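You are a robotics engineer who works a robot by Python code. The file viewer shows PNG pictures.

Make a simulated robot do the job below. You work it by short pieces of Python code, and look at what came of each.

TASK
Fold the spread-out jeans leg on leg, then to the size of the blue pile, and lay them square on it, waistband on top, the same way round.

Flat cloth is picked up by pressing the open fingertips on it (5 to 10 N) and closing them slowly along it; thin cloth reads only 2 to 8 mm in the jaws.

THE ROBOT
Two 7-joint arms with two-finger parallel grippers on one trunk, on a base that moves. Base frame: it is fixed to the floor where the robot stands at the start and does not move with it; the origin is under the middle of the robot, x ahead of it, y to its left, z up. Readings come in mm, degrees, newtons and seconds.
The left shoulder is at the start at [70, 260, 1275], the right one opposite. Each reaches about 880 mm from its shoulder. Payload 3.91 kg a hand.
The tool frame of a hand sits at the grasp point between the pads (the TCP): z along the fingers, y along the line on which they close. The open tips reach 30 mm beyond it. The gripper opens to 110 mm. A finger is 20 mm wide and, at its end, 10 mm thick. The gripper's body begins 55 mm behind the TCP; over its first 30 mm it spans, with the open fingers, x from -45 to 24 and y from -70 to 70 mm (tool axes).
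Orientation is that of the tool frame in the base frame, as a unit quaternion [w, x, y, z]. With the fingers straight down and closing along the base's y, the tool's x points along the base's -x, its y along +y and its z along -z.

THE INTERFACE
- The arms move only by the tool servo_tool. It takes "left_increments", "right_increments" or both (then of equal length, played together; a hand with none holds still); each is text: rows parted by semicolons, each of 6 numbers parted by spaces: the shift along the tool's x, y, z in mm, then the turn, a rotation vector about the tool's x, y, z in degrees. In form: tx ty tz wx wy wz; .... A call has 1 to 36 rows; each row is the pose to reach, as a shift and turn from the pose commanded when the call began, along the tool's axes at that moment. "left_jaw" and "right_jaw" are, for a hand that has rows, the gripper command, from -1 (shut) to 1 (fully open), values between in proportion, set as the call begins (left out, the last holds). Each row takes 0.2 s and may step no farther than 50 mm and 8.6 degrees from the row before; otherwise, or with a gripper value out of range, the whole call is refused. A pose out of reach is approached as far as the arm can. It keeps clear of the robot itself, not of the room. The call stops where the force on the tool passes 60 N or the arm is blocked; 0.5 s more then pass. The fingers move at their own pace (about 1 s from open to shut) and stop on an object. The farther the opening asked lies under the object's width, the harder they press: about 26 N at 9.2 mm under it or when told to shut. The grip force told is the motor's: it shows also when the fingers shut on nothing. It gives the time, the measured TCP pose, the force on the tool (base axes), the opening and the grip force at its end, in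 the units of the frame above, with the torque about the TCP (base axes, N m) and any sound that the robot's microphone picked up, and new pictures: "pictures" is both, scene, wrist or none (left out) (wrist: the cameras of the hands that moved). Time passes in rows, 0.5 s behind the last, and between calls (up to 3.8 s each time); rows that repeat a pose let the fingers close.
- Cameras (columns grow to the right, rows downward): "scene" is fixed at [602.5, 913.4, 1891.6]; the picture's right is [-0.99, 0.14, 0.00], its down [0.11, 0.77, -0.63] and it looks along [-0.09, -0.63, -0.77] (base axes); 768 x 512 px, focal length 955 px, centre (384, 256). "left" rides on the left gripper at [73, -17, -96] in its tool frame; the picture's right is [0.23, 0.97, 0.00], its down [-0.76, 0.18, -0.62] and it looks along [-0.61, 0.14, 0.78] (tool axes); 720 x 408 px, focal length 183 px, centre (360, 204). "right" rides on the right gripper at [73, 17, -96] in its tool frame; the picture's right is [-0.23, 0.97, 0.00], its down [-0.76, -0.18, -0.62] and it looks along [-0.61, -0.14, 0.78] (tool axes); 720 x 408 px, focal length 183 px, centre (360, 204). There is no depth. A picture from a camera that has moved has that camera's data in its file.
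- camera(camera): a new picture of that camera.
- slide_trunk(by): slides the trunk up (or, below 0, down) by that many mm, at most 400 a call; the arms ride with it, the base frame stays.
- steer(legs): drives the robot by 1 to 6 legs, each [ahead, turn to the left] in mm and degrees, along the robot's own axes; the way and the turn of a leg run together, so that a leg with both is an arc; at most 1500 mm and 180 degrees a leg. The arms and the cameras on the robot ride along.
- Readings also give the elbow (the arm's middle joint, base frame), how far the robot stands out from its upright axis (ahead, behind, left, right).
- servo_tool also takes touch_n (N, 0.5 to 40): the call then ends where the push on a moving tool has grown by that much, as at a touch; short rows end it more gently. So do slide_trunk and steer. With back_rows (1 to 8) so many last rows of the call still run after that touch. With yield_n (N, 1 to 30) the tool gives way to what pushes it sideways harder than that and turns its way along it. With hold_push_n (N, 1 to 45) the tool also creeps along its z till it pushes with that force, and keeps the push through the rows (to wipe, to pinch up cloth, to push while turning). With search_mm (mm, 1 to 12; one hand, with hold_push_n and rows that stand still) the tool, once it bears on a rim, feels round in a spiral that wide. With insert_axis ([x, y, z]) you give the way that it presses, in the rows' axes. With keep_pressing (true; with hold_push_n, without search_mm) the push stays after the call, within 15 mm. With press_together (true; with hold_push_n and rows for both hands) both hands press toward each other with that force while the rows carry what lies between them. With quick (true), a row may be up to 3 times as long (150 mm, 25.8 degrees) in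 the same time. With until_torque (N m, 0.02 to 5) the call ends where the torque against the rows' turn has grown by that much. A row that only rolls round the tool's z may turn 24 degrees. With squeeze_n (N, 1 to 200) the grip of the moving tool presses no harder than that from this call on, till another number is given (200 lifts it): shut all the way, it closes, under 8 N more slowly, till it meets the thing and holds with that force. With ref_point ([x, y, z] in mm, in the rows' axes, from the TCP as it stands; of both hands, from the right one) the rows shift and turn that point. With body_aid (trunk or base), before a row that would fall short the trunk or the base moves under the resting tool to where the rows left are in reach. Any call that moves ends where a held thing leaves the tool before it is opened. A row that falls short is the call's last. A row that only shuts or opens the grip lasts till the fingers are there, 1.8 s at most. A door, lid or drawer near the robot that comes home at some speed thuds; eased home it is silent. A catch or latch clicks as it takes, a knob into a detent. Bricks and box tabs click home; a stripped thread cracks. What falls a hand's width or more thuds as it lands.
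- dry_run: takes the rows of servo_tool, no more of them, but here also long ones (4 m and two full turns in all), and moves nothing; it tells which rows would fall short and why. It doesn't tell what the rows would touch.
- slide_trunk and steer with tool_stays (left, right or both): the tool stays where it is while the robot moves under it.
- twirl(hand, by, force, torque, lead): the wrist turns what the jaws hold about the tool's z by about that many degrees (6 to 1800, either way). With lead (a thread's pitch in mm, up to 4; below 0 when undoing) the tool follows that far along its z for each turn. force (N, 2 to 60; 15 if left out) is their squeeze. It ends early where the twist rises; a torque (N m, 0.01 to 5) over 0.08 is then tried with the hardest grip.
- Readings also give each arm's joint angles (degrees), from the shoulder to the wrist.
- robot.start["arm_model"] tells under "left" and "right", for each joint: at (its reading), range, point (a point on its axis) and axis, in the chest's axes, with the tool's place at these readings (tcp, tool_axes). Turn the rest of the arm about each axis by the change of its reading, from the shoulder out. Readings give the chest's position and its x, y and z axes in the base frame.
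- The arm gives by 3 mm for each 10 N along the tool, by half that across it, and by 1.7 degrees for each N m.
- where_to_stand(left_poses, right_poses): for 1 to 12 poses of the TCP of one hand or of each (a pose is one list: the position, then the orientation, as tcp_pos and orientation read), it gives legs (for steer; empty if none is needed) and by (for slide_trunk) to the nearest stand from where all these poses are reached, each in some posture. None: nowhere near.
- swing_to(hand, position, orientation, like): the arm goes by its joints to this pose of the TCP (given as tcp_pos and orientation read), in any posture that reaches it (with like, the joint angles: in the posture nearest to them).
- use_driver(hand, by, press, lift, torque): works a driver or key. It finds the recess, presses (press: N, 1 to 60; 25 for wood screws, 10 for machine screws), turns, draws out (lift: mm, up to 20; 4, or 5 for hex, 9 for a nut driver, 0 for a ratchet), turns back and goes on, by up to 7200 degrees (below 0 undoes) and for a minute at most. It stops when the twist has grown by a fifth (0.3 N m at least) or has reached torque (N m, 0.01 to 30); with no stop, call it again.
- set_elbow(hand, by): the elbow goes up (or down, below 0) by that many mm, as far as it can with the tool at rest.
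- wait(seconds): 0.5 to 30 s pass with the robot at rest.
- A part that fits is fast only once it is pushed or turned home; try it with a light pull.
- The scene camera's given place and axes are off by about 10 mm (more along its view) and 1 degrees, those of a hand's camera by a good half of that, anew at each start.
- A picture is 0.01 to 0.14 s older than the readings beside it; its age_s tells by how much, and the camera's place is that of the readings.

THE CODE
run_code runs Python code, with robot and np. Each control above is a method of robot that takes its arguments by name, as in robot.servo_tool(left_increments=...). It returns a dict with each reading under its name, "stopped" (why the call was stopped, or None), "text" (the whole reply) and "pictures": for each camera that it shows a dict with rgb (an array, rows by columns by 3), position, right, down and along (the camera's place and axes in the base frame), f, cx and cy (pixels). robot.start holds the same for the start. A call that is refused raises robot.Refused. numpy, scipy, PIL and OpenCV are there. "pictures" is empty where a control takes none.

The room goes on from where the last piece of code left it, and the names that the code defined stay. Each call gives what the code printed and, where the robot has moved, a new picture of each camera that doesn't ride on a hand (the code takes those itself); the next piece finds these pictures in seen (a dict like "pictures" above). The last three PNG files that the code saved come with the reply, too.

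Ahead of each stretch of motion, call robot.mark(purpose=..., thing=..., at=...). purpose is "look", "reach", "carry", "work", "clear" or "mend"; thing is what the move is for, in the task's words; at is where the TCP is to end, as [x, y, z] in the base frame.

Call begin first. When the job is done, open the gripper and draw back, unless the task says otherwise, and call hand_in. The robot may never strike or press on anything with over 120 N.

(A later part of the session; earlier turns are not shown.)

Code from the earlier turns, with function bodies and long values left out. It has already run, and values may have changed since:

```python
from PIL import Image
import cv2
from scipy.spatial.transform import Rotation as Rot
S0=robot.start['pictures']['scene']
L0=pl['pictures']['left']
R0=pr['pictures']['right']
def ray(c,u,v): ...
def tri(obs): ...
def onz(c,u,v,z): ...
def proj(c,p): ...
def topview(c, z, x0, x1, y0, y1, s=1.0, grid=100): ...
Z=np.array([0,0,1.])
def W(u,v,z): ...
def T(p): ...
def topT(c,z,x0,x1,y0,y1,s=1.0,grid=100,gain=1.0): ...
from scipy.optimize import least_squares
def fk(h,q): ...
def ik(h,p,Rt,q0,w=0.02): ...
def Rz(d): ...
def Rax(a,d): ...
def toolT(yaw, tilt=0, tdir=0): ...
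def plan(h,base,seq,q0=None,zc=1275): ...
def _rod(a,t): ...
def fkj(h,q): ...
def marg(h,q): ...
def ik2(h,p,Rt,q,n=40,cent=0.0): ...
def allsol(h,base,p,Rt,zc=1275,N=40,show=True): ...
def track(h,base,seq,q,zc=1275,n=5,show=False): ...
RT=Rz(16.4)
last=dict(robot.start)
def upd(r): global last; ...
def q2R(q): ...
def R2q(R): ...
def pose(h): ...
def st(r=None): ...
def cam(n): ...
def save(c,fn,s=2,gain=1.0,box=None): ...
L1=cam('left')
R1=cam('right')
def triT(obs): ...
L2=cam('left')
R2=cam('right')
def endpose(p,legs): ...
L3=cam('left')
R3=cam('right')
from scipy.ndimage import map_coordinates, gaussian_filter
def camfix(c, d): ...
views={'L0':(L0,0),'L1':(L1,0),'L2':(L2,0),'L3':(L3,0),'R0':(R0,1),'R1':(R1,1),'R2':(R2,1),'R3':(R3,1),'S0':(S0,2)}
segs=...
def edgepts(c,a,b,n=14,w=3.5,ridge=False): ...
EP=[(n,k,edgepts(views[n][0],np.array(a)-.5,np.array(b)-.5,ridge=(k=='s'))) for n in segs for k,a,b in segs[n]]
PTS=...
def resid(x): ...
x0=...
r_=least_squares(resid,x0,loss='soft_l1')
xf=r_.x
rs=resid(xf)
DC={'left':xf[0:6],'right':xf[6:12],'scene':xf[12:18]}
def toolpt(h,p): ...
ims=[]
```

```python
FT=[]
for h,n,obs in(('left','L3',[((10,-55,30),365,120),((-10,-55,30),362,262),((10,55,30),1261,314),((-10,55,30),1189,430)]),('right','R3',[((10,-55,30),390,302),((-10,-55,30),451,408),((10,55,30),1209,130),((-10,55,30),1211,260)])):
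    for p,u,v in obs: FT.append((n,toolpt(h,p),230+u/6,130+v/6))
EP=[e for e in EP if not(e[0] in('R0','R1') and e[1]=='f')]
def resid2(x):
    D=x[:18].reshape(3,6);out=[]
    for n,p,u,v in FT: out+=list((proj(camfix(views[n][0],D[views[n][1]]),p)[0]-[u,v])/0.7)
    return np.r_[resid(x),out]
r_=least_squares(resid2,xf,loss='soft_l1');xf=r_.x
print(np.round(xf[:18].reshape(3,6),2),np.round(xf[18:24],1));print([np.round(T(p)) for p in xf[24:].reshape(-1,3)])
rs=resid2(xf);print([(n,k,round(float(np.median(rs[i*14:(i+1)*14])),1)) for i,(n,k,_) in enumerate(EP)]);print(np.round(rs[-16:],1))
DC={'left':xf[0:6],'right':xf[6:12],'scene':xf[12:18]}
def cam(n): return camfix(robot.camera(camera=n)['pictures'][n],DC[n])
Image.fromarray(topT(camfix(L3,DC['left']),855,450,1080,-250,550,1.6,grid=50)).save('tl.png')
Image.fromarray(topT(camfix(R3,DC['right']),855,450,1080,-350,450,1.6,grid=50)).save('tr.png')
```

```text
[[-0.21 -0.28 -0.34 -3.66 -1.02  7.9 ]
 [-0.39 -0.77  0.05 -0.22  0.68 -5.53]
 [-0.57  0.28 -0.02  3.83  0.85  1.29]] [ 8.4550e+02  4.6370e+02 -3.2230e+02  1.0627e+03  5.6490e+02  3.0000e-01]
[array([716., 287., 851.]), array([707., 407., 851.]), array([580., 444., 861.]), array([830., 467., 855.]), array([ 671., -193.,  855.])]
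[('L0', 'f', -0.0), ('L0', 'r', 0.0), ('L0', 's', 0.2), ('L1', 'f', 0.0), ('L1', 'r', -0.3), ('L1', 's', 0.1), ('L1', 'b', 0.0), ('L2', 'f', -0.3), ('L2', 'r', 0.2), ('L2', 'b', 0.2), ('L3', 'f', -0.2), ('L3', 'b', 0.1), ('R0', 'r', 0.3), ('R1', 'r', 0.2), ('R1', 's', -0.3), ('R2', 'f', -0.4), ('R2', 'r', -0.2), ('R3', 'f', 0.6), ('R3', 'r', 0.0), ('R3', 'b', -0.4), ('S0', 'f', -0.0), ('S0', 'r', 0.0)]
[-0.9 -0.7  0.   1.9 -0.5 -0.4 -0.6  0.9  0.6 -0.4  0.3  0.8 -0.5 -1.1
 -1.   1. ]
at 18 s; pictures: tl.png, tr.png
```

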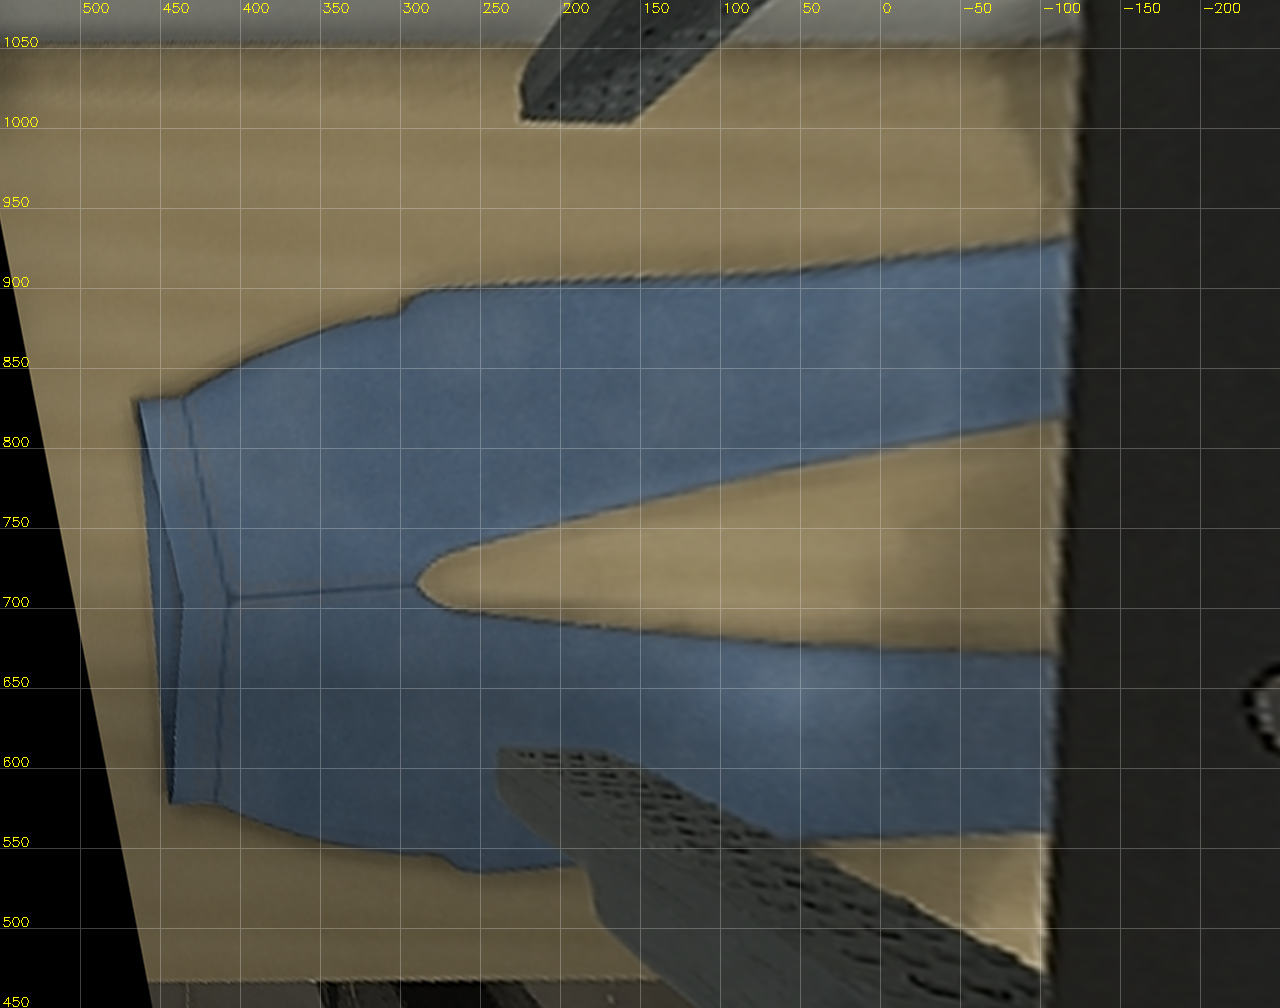

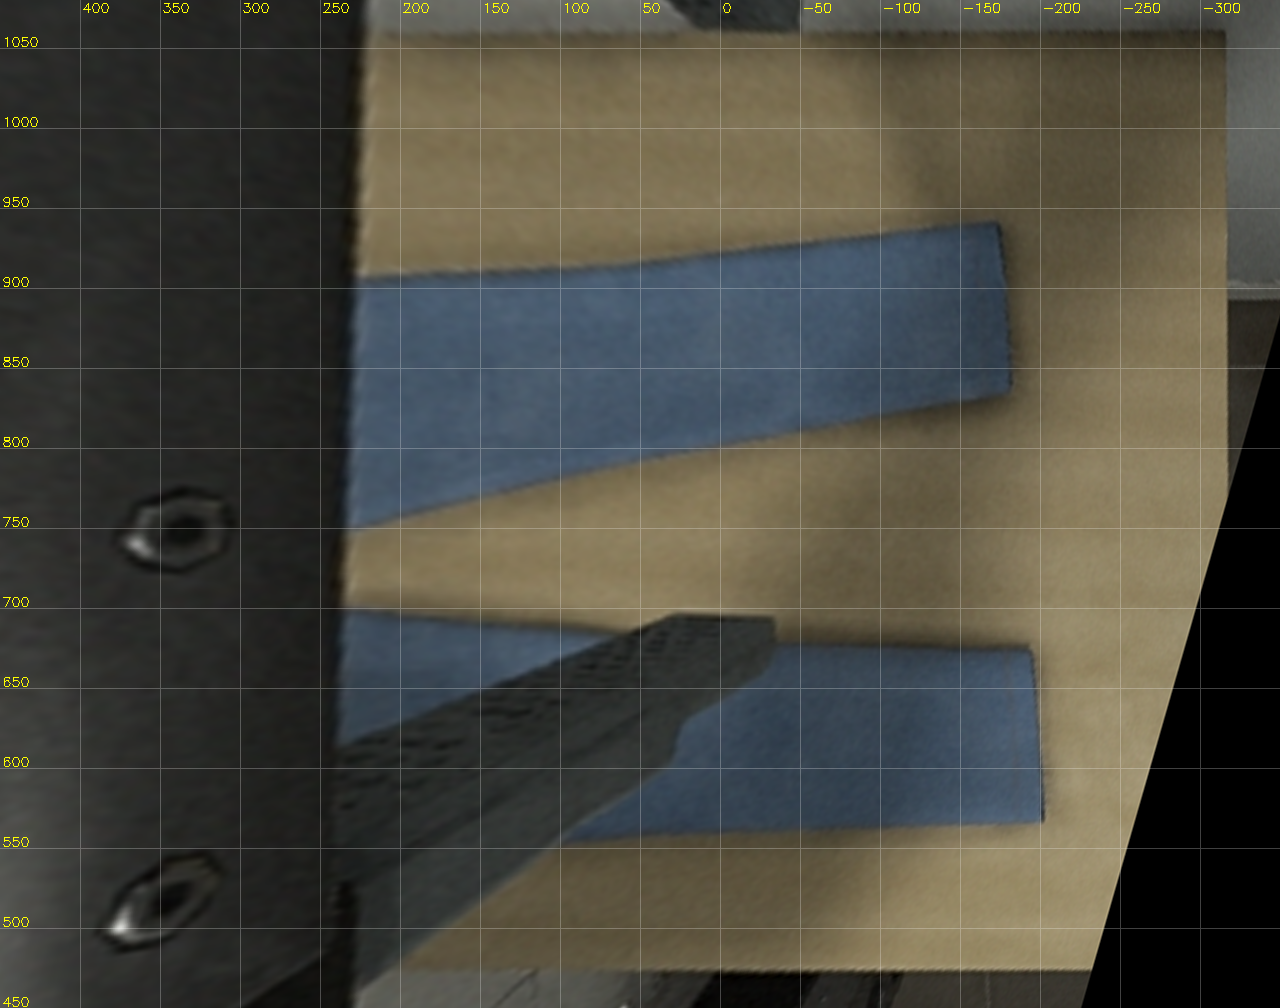

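```python
from scipy.spatial.transform import Slerp
from scipy.interpolate import PchipInterpolator
def jaw(w): return float(np.clip(w/55-1,-1,1))
def sample(start,wps,ts):
    P=np.array([start[0]]+[np.array(p,float) for p,_ in wps]);Rs=Rot.from_matrix([start[1]]+[R for _,R in wps])
    k=np.linspace(0,1,len(P))
    pp=PchipInterpolator(k,P)(ts) if len(P)>2 else P[0]+np.outer(ts,P[1]-P[0])
    return list(zip(pp,Slerp(k,Rs)(np.clip(ts,0,1)).as_matrix()))
def rowtxt(start,poses):
    out=[]
    for p,R in poses:
        d=start[1].T@(p-start[0]);w=np.degrees(Rot.from_matrix(start[1].T@R).as_rotvec())
        out.append(' '.join('%.2f'%x for x in np.r_[d,w]))
    return '; '.join(out)
def mkrows(paths,step=35,astep=7,hold=0,ease=True,n=None,starts=None):
    starts={h:(starts or {}).get(h) or pose(h) for h in paths}
    for N in ([n] if n else range(1,37-hold)):
        x=np.arange(1,N+1)/N
        ts=0.55*x+0.45*(3*x**2-2*x**3) if ease else x
        ok=True;res={}
        for h,w in paths.items():
            ps=sample(starts[h],w,ts);pr=[starts[h]]+ps
            for A,B in zip(pr,pr[1:]):
                if np.linalg.norm(A[0]-B[0])>step or np.degrees(Rot.from_matrix(A[1].T@B[1]).magnitude())>astep: ok=False
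            res[h+'_increments']=rowtxt(starts[h],ps+[ps[-1]]*hold)
        if ok: break
    return res
def go(left=None,right=None,step=35,astep=7,hold=0,ease=True,n=None,dry=False,starts=None,**kw):
    paths={h:w for h,w in(('left',left),('right',right)) if w}
    rows=mkrows(paths,step,astep,hold,ease,n,starts)
    if dry:
        r=robot.dry_run(**rows);print(r['text']);return r
    r=upd(robot.servo_tool(**rows,**kw));st(r);return r
JA=4.5
GL=np.array([828,398.]);GR=np.array([909,-141.])
hl=[((*GL,915),toolT(-90+JA))];hr=[((*GR,915),toolT(90+JA))]
go(hl,hr,dry=True)
robot.mark(purpose='reach',thing='jeans',at=[float(x) for x in W(*GL,880)])
r=go(hl,hr,step=42,left_jaw=jaw(50),right_jaw=jaw(50))
L4=cam('left');R4=cam('right');save(L4,'l.png',gain=1.2);save(R4,'r.png',gain=1.2)
```

```text
every row is in reach
stopped: None t 20.5
left T [826.6 397.9 915.3] z [-0.  0. -1.] y [ 1.    0.07 -0.  ] F [ 0.1  0.2 -0.1] w 49.8 gf 0.1 q [  80.   29. -122.   81.  -52.   -3.   60.]
right T [ 908.2 -141.2  916.3] z [ 0. -0. -1.] y [-1.   -0.08 -0.  ] F [0. 0. 0.] w 49.7 gf 0.0 q [  78.   11. -127.   46.  -52.   17.   38.]
base [232.9, 207.7, 14.3] chest [236.6, 205.7, 1399.5]
at 20 s; pictures: scene, l.png, r.png
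```

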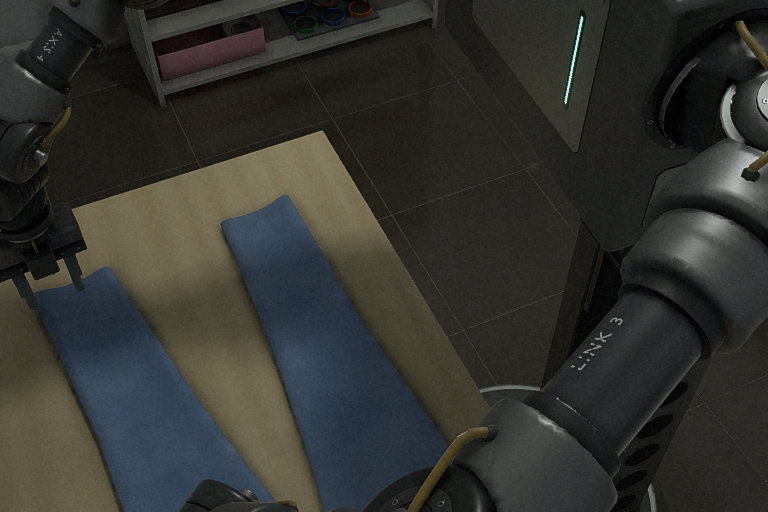

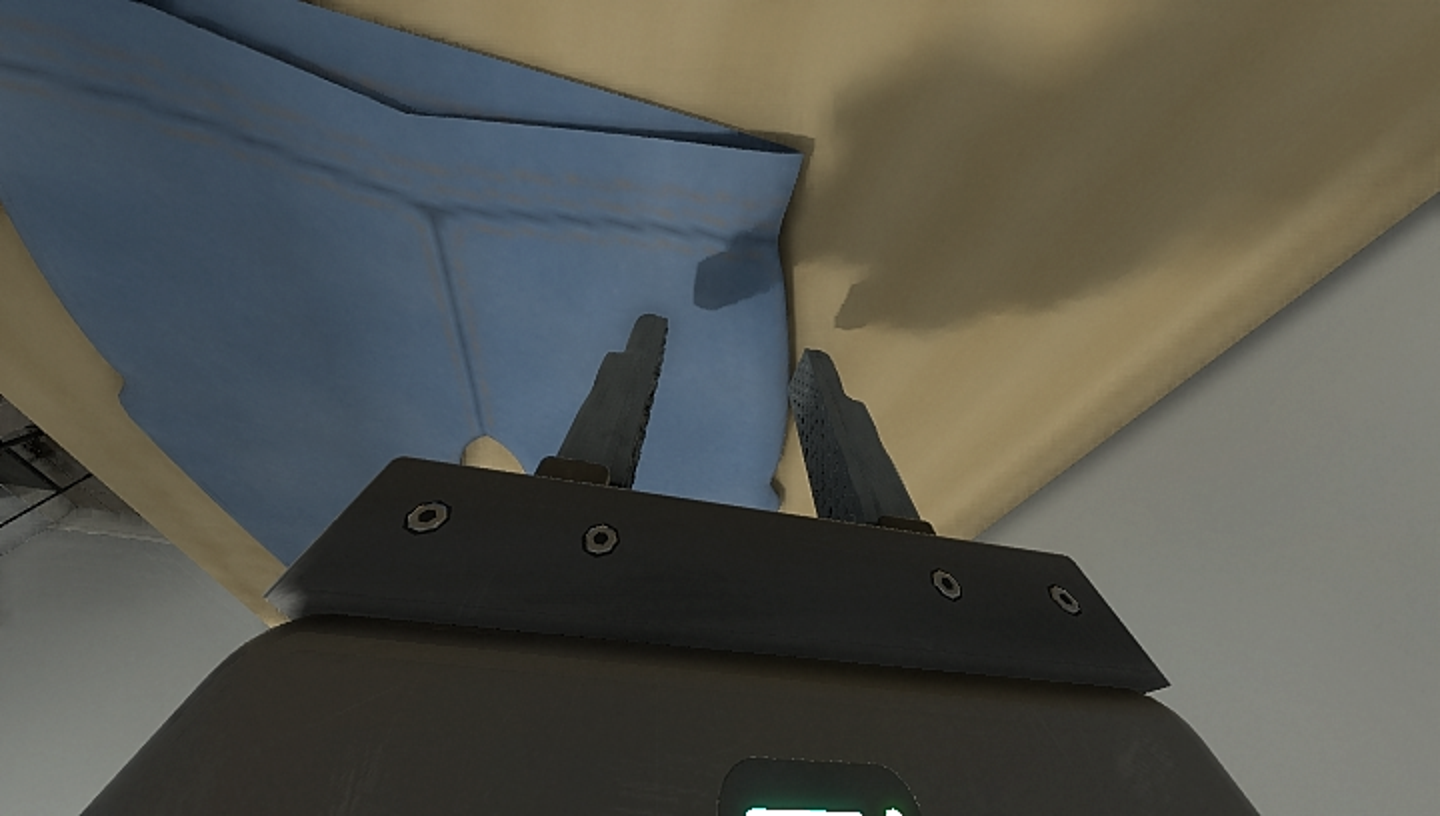

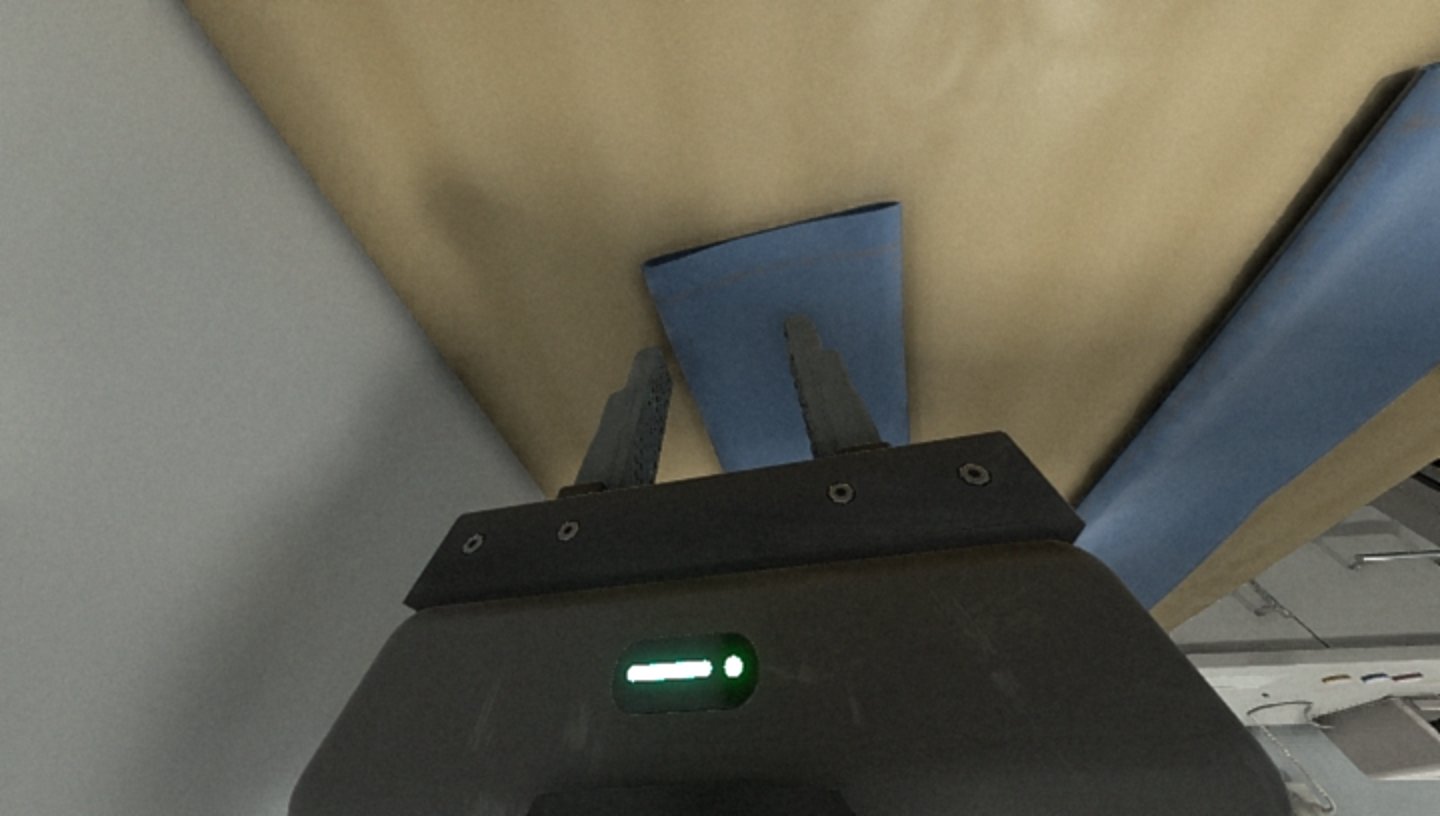

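```python
def tipview(h,c,z,s=4,half=100,p=None,w=None,R=None):
    p0,R0_=pose(h);p=p0 if p is None else np.array(p,float);R=R0_ if R is None else R;w=w or last[h+'_grip_width']
    x0,x1,y0,y1=p[0]-half,p[0]+half,p[1]-half,p[1]+half
    im=topT(c,z,x0,x1,y0,y1,s,grid=20,gain=1.3)
    for sy in(-1,1):
        q=np.array([p+R@np.array([a,sy*(w/2+b),30]) for a,b in((10,0),(10,10),(-10,10),(-10,0))])
        cv2.polylines(im,[np.stack([(y1-q[:,1])*s,(x1-q[:,0])*s],1).astype(np.int32)],True,(255,0,0),1)
    return im
Image.fromarray(np.hstack([tipview('left',L4,853)[:800,:800],tipview('right',R4,853)[:800,:800]])).save('t.png')
print(triT([(camfix(L3,DC['left']),409.5,52),(L4,401.5,76.5)]),triT([(camfix(L3,DC['left']),336.5,74),(L4,217,105.5)]),triT([(camfix(L3,DC['left']),334.5,137),(L4,242,217.5)]))
print(triT([(camfix(R3,DC['right']),316.5,122),(R4,321.5,132.5)]),triT([(camfix(R3,DC['right']),360,104),(R4,450,101)]))
```

```text
(array([825., 463., 885.]), [0.2, 0.2]) (array([708., 406., 853.]), [1.3, 1.3]) (array([716., 288., 852.]), [0.1, 0.1])
(array([ 941., -171.,  850.]), [0.2, 0.2]) (array([ 835., -181.,  858.]), [0.2, 0.2])
at 20 s; pictures: t.png
```

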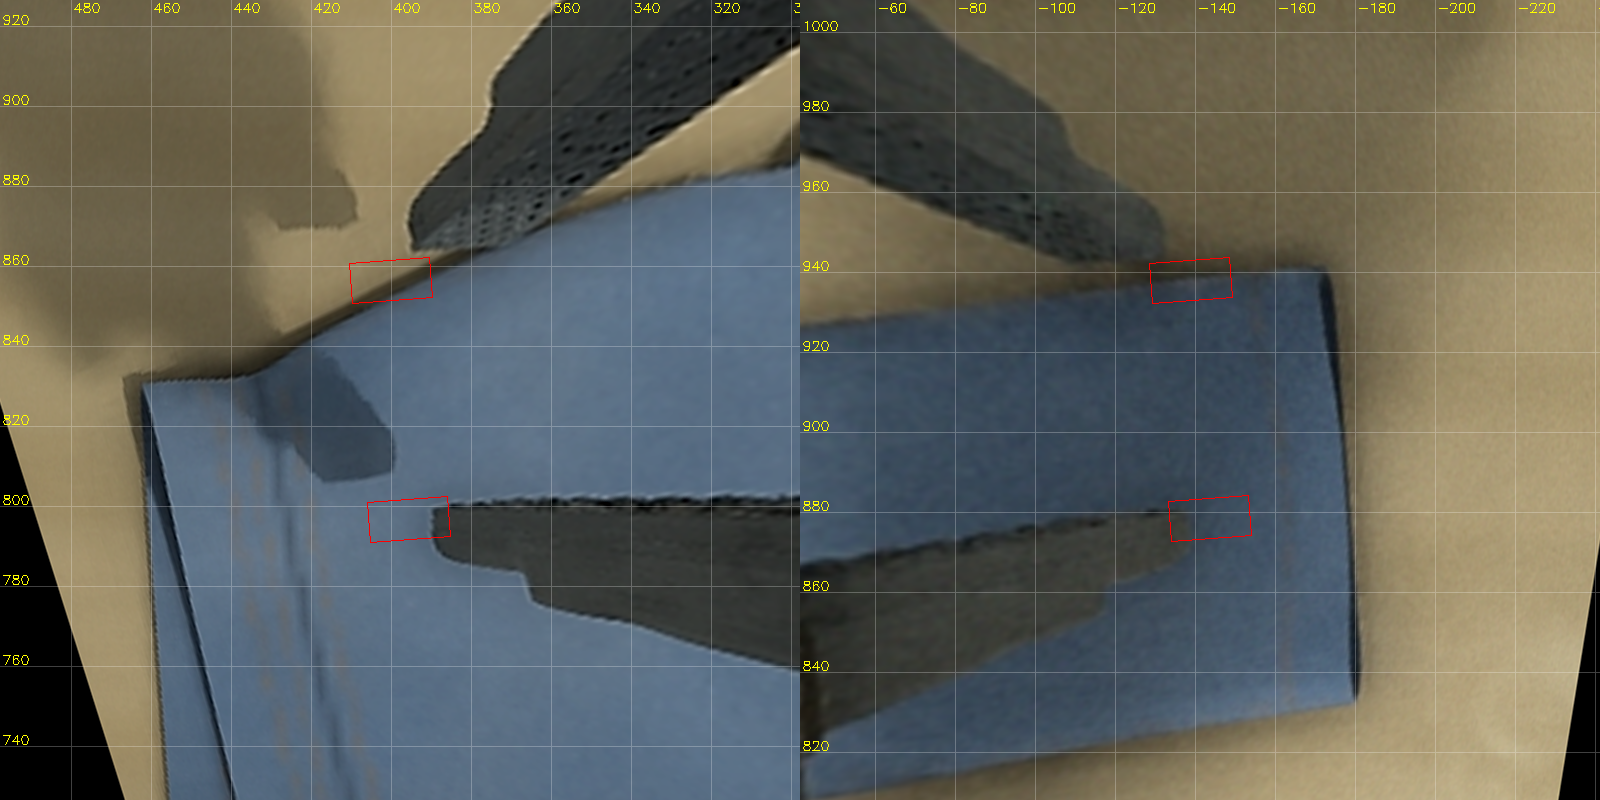

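```python
def still(n): return '; '.join(['0 0 0 0 0 0']*n)
r=go([((824,398,886),toolT(-90+JA))],[((907.5,-141,886),toolT(90+JA))],step=12)
r=upd(robot.servo_tool(left_increments=still(6),right_increments=still(6),hold_push_n=7));st(r);print(r['text'])
L5=cam('left');R5=cam('right');save(L5,'l.png',gain=1.2,s=4,box=(180,40,540,270));save(R5,'r.png',gain=1.2,s=4,box=(180,40,540,270))
```

```text
stopped: None t 21.7
left T [825.  398.7 886.2] z [ 0.01 -0.   -1.  ] y [1.   0.08 0.01] F [ 0.4  0.2 -0.1] w 49.8 gf 0.0 q [  77.   28. -123.   77.  -49.   -4.   58.]
right T [ 908.  -140.3  885.8] z [-0. -0. -1.] y [-1.   -0.08  0.  ] F [0.2 0.  0.3] w 49.7 gf 0.1 q [  73.    8. -126.   35.  -53.   19.   32.]
base [233.0, 207.7, 14.3] chest [237.0, 206.6, 1400.1]
stopped: None t 23.5
left T [824.8 399.2 882.4] z [ 0. -0. -1.] y [1.   0.08 0.  ] F [0.4 1.2 5.7] w 49.8 gf 0.1 q [  76.   28. -123.   76.  -49.   -3.   58.]
right T [ 908.2 -140.8  882.8] z [ 0.  0. -1.] y [-1.   -0.07 -0.  ] F [ 0.2 -0.2  6.1] w 49.7 gf 0.0 q [  72.    7. -127.   33.  -52.   20.   32.]
base [233.0, 207.7, 14.3] chest [235.6, 206.2, 1400.0]
time_s: 23.5
left_tcp_pos: [678.5, 615.8, 882.4]
left_orientation: [0.002, 0.565, 0.825, 0.0]
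left_wrist_force: [0.0, 1.3, 5.7]
left_mean force: [-0.07, 0.85, 4.48]
left_moment: [-0.07, 0.15, -0.02]
left_grip_width: 49.8
left_grip_force: 0.1
left_joint angles: [76.3, 27.9, -122.6, 76.1, -49.2, -3.0, 57.6]
left_elbow: [526.0, 707.0, 1302.0]
right_tcp_pos: [911.0, 121.4, 882.8]
right_orientation: [-0.001, 0.822, -0.569, -0.001]
right_wrist_force: [0.2, -0.1, 6.1]
right_mean force: [0.25, -0.26, 4.93]
right_moment: [-0.06, 0.07, 0.04]
right_grip_width: 49.7
right_grip_force: 0.0
right_joint angles: [72.4, 7.0, -126.6, 32.7, -52.2, 20.2, 32.1]
right_elbow: [718.0, 38.0, 1268.0]
left joints allow a turn about the tool's z of: [240.0, -130.0]
right joints allow a turn about the tool's z of: [160.0, -220.0]
trunk travel left (down, up): [-910.0, 30.0]
robot x, y, heading: [233.0, 207.7, 14.3]
stands out: [690.0, 280.0, 500.0, 360.0]
chest position: [235.6, 206.2, 1400.0]
chest axes: [[0.9695, 0.2453, 0.001], [-0.2453, 0.9695, 0.0], [-0.001, -0.0002, 1.0]]
at 24 s; pictures: scene, l.png, r.png
```

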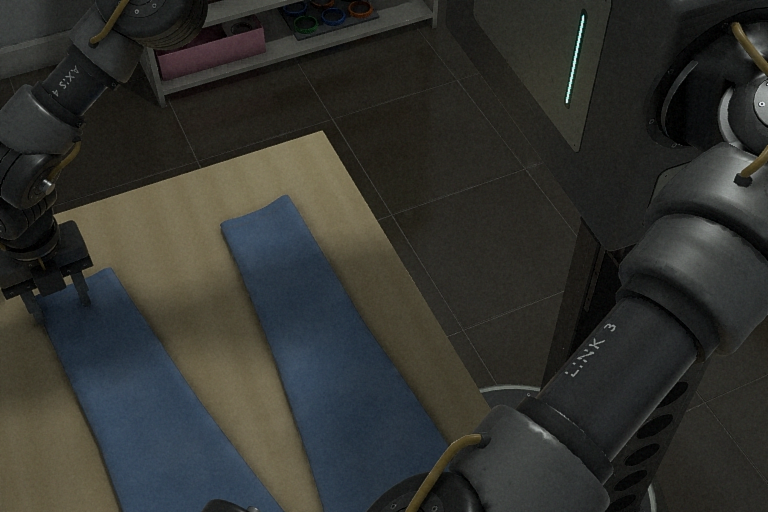

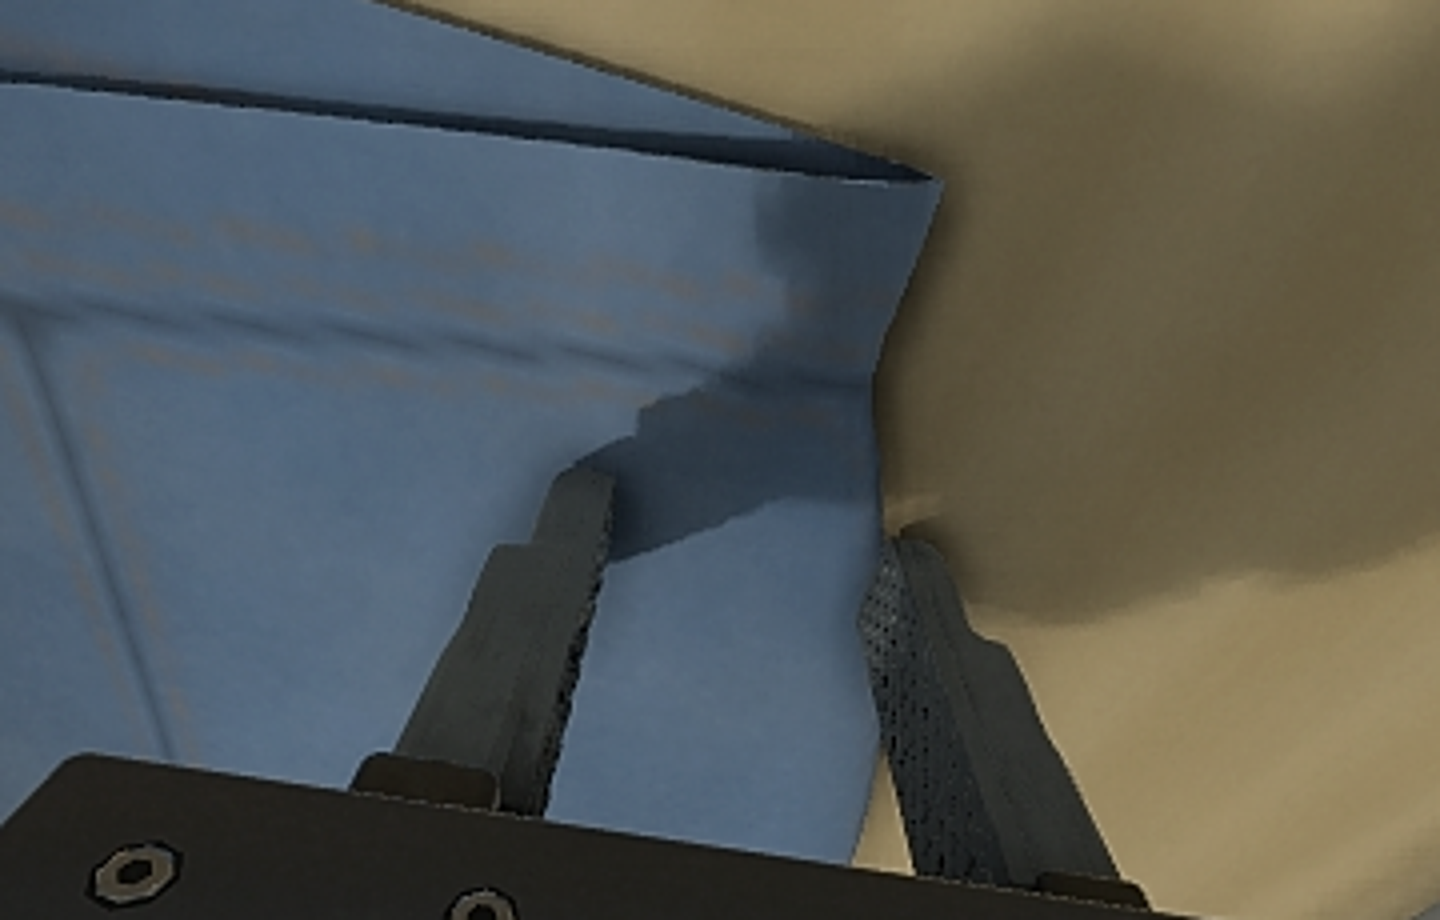

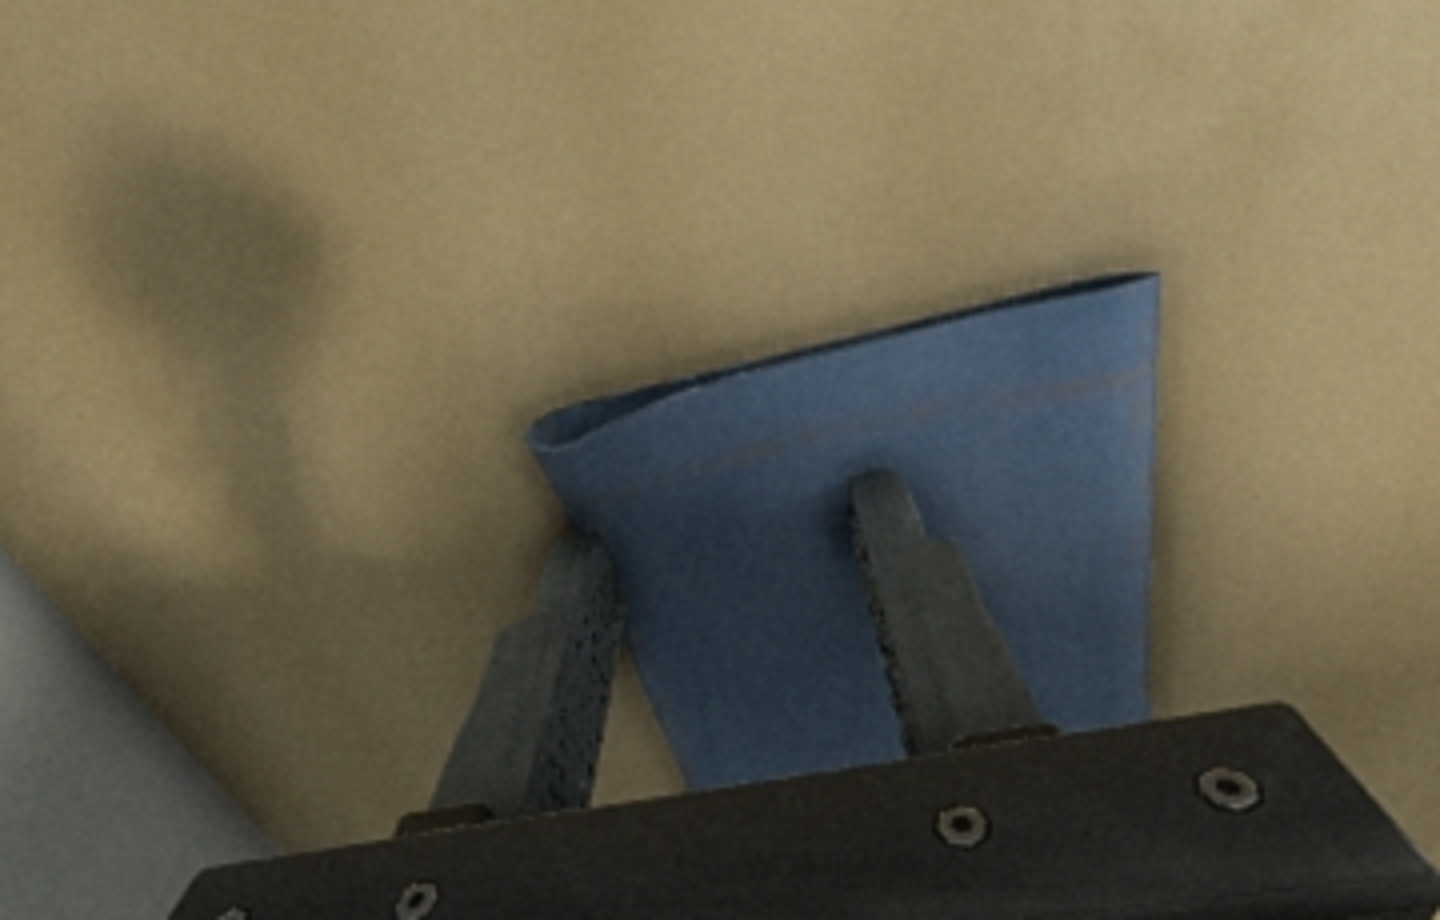

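```python
AXN=np.array([np.cos(np.radians(JA)),np.sin(np.radians(JA)),0]) # across the jeans, away from the robot
pL,RL=pose('left');pR,RR=pose('right')
r=go([(pL-AXN*20,RL)],[(pR-AXN*20,RR)],n=7,hold=4,ease=False,hold_push_n=7,left_jaw=-1,right_jaw=-1,squeeze_n=7)
L5=cam('left');R5=cam('right');save(L5,'l.png',gain=1.2,s=4,box=(180,40,540,270));save(R5,'r.png',gain=1.2,s=4,box=(180,40,540,270))
```

```text
stopped: None t 26.6
left T [804.3 396.6 882.6] z [ 0.   -0.01 -1.  ] y [1.   0.08 0.  ] F [-0.9 -1.6  5.7] w 10.9 gf 3.5 q [  76.   30. -122.   81.  -50.   -6.   60.]
right T [ 888.3 -141.2  883.1] z [-0.  0. -1.] y [-1.   -0.08  0.  ] F [-0.4  1.8  7.3] w 10.9 gf 3.4 q [  74.   12. -122.   45.  -53.   12.   35.]
base [232.9, 207.7, 14.3] chest [235.2, 206.1, 1400.1]
at 27 s; pictures: scene, l.png, r.png
```

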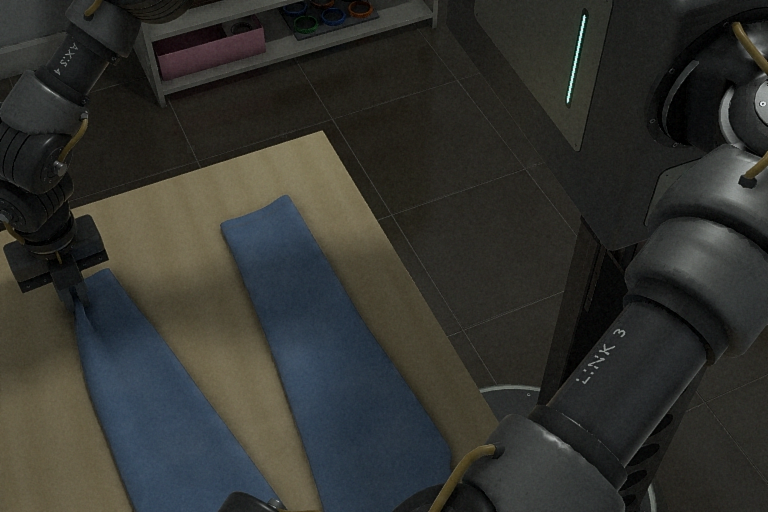

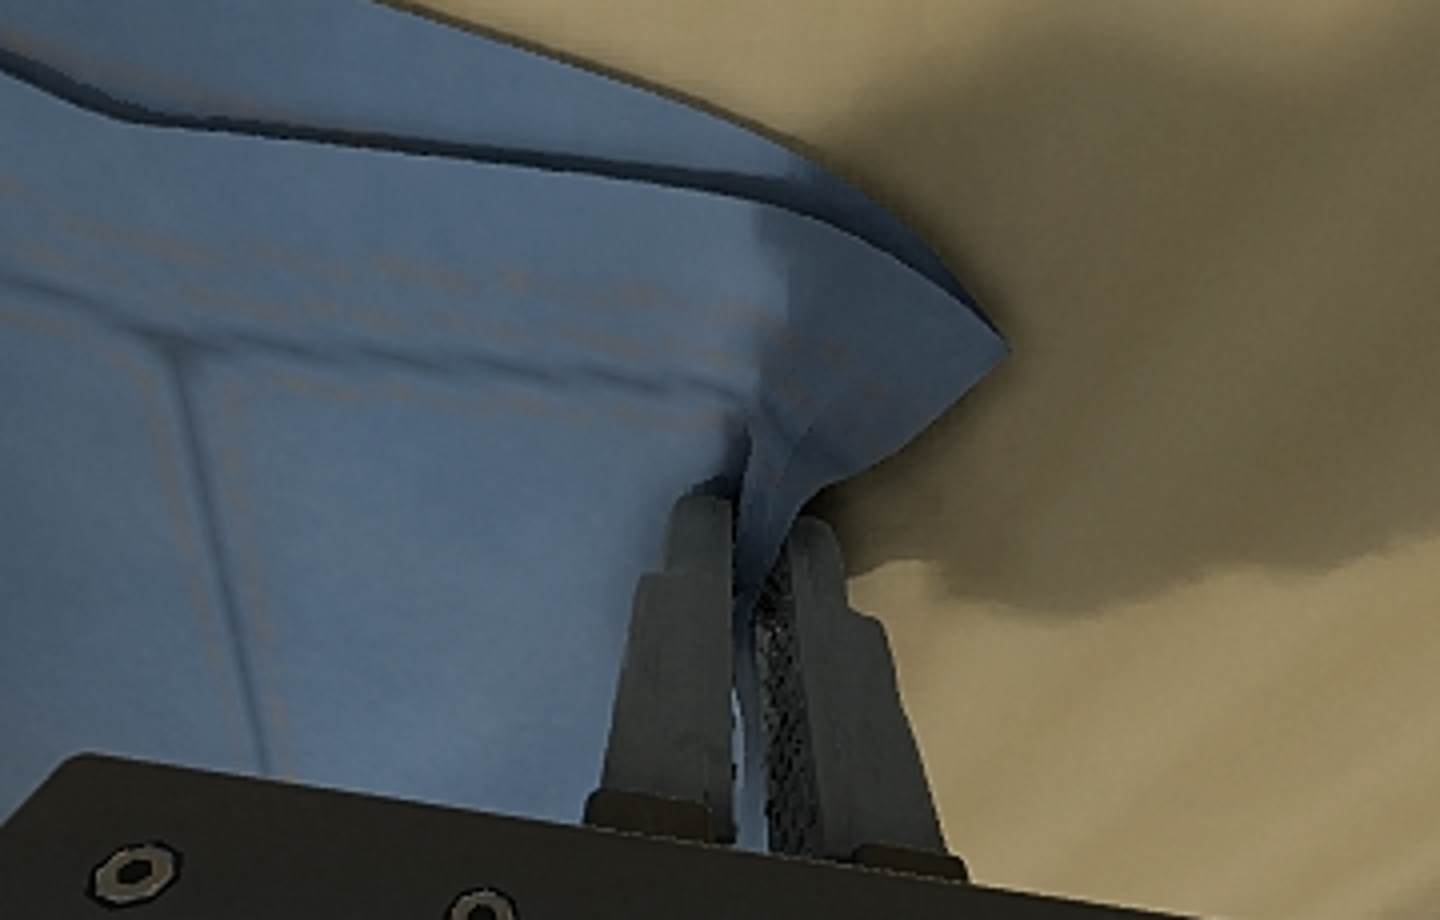

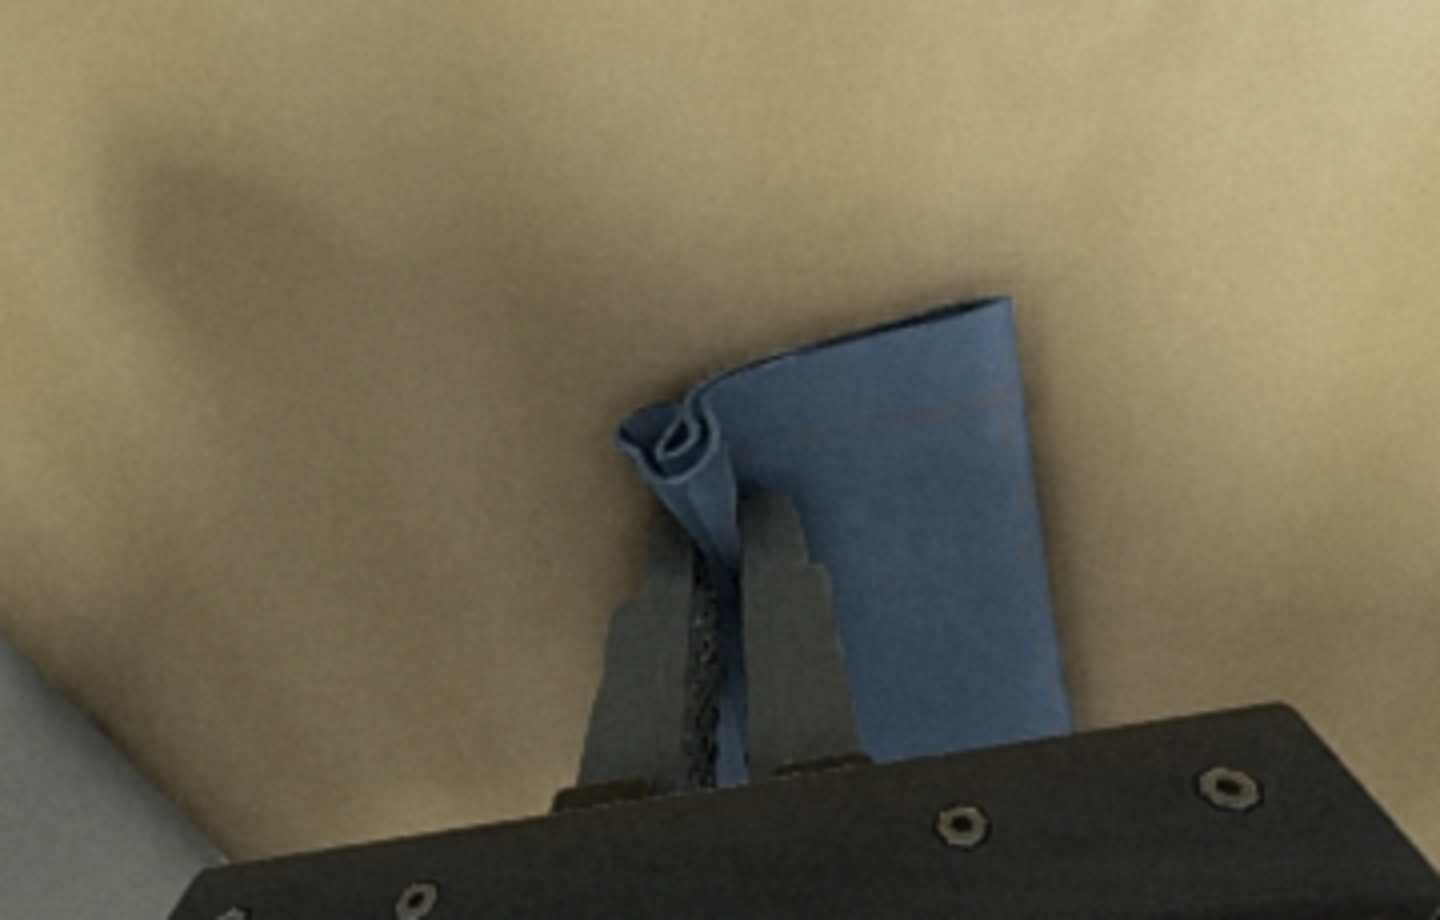

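```python
r=upd(robot.servo_tool(left_increments=still(2),right_increments=still(2),left_jaw=-1,right_jaw=-1,squeeze_n=200));st(r)
def tip2tcp(tip,R): return np.array(tip,float)-30*R[:,2]
CL=np.array([708,389.2,853]);CR=np.array([751.5,-152,853]);dL=96;dR=137
def arc1(phi,tilt,kz=0.92):
    out=[]
    for C,d,yaw in((CL,dL,-90+JA),(CR,dR,90+JA)):
        R=toolT(yaw,tilt,JA);a=np.radians(phi)
        out.append((tip2tcp(C+AXN*d*np.cos(a)+Z*d*np.sin(a)*kz,R),R))
    return out
wp=[arc1(p,p*0.2) for p in(20,40,60,80)]
robot.mark(purpose='work',thing='jeans',at=[float(x) for x in W(595,381,885)])
r=go([w[0] for w in wp],[w[1] for w in wp],step=20)
def both(gain=1.2):
    global LC,RC
    LC=cam('left');RC=cam('right');save(LC,'l.png',gain=gain);save(RC,'r.png',gain=gain)
both()
```

```text
stopped: None t 27.3
left T [803.9 396.4 882.9] z [ 0.   -0.01 -1.  ] y [1.   0.08 0.  ] F [-1.3 -1.5  6.7] w 8.2 gf 5.9 q [  76.   30. -122.   81.  -50.   -6.   60.]
right T [ 888.3 -141.1  883.2] z [ 0.    0.01 -1.  ] y [-1.   -0.08 -0.  ] F [-0.5  1.6  7.9] w 7.4 gf 5.2 q [  74.   13. -122.   45.  -53.   12.   35.]
base [233.0, 207.7, 14.3] chest [235.0, 206.1, 1400.1]
stopped: None t 30.1
left T [716.8 389.9 965.2] z [ 0.28  0.02 -0.96] y [0.96 0.08 0.28] F [ 0.6 -1.3 -0.7] w 6.8 gf 3.1 q [  82.   39. -123.  121.  -57.  -40.   83.]
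right T [ 767.  -150.9 1003.1] z [ 0.27  0.02 -0.96] y [-0.96 -0.07 -0.27] F [-0.2  1.2 -0.4] w 7.0 gf 3.8 q [  86.   40. -116.  112.  -57.  -28.   61.]
base [233.0, 207.7, 14.3] chest [236.6, 206.3, 1400.3]
at 31 s; pictures: scene, l.png, r.png
```

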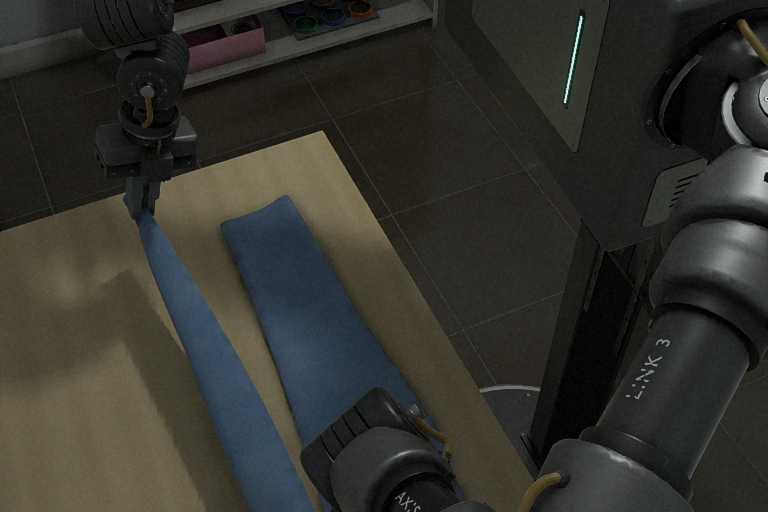

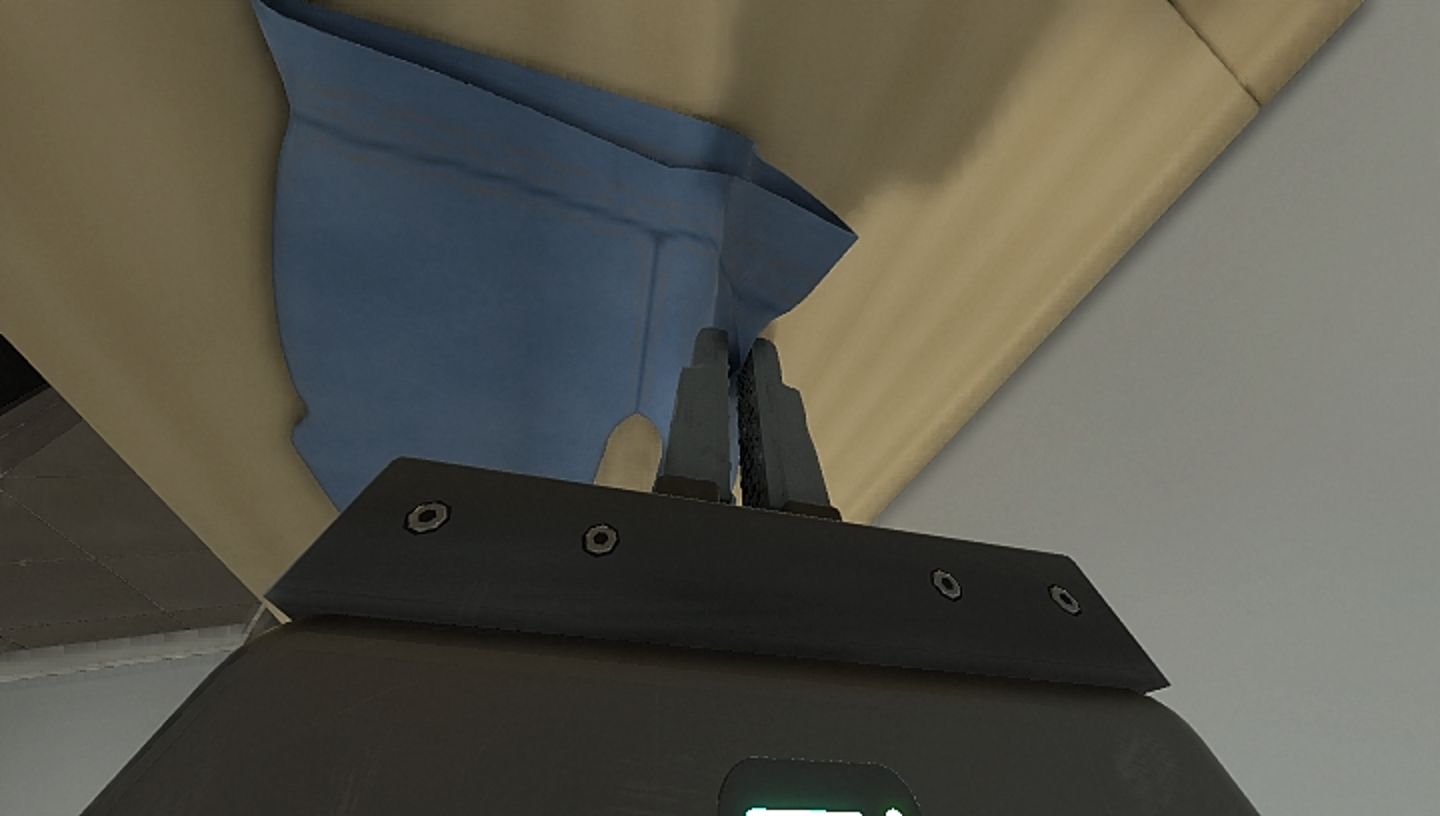

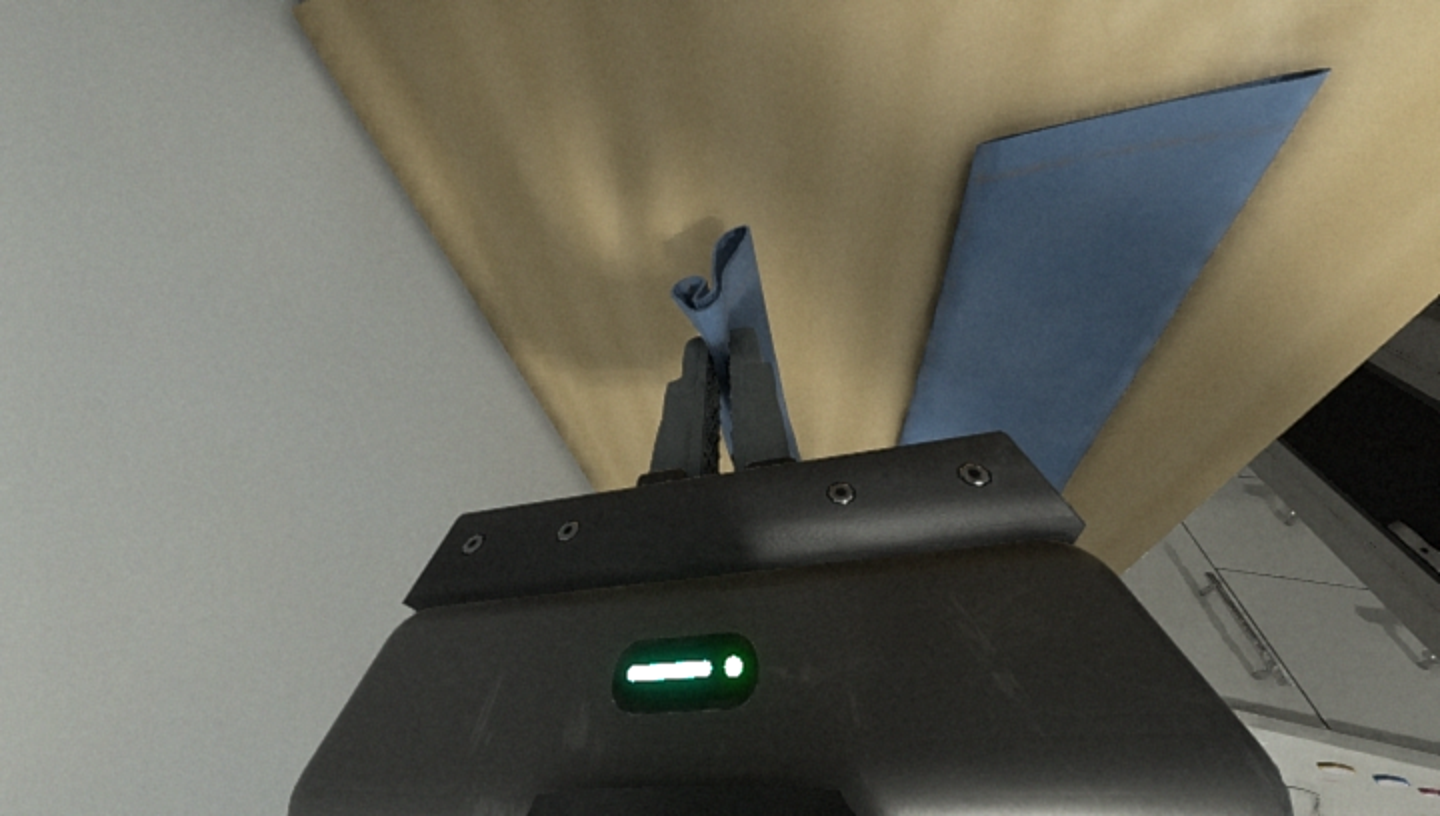

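```python
SC=cam('scene')
def TW(p): return RT@np.array(p,float)
im=np.array(Image.fromarray(np.clip(SC['rgb']*1.8,0,255).astype(np.uint8)).crop((60,150,420,512)).resize((1080,1086),Image.BICUBIC))
tl=pose('left')[0]+30*pose('left')[1][:,2];tr_=pose('right')[0]+30*pose('right')[1][:,2]
def draw(im,c,pts,box,s,col):
    uv=np.array([(proj(c,TW(p))[0]-box[:2])*s for p in pts]).astype(np.int32);cv2.polylines(im,[uv],False,col,1)
draw(im,SC,[tl,tr_],(60,150),3,(255,0,0))
draw(im,SC,[tl+[50,0,-20],tr_+[50,0,-20]],(60,150),3,(0,255,0))
Image.fromarray(im).save('s.png')
o,d=ray(LC,429,118.5);o=T(o);d=T(d)
for t in range(100,220,10): p=o+d*t;print(np.round(p),round(np.linalg.norm(p-tl)))
print(tl,tr_)
```

```text
[730. 444. 966.] 62
[736. 443. 958.] 58
[742. 442. 950.] 56
[748. 441. 942.] 56
[754. 441. 934.] 58
[760. 440. 927.] 61
[766. 439. 919.] 66
[772. 438. 911.] 72
[778. 437. 903.] 78
[785. 436. 895.] 85
[791. 435. 887.] 93
[797. 434. 879.] 101
[725.10078908 390.54495421 936.36731214] [ 775.17768882 -150.33492013  974.24094   ]
at 31 s; pictures: s.png
```

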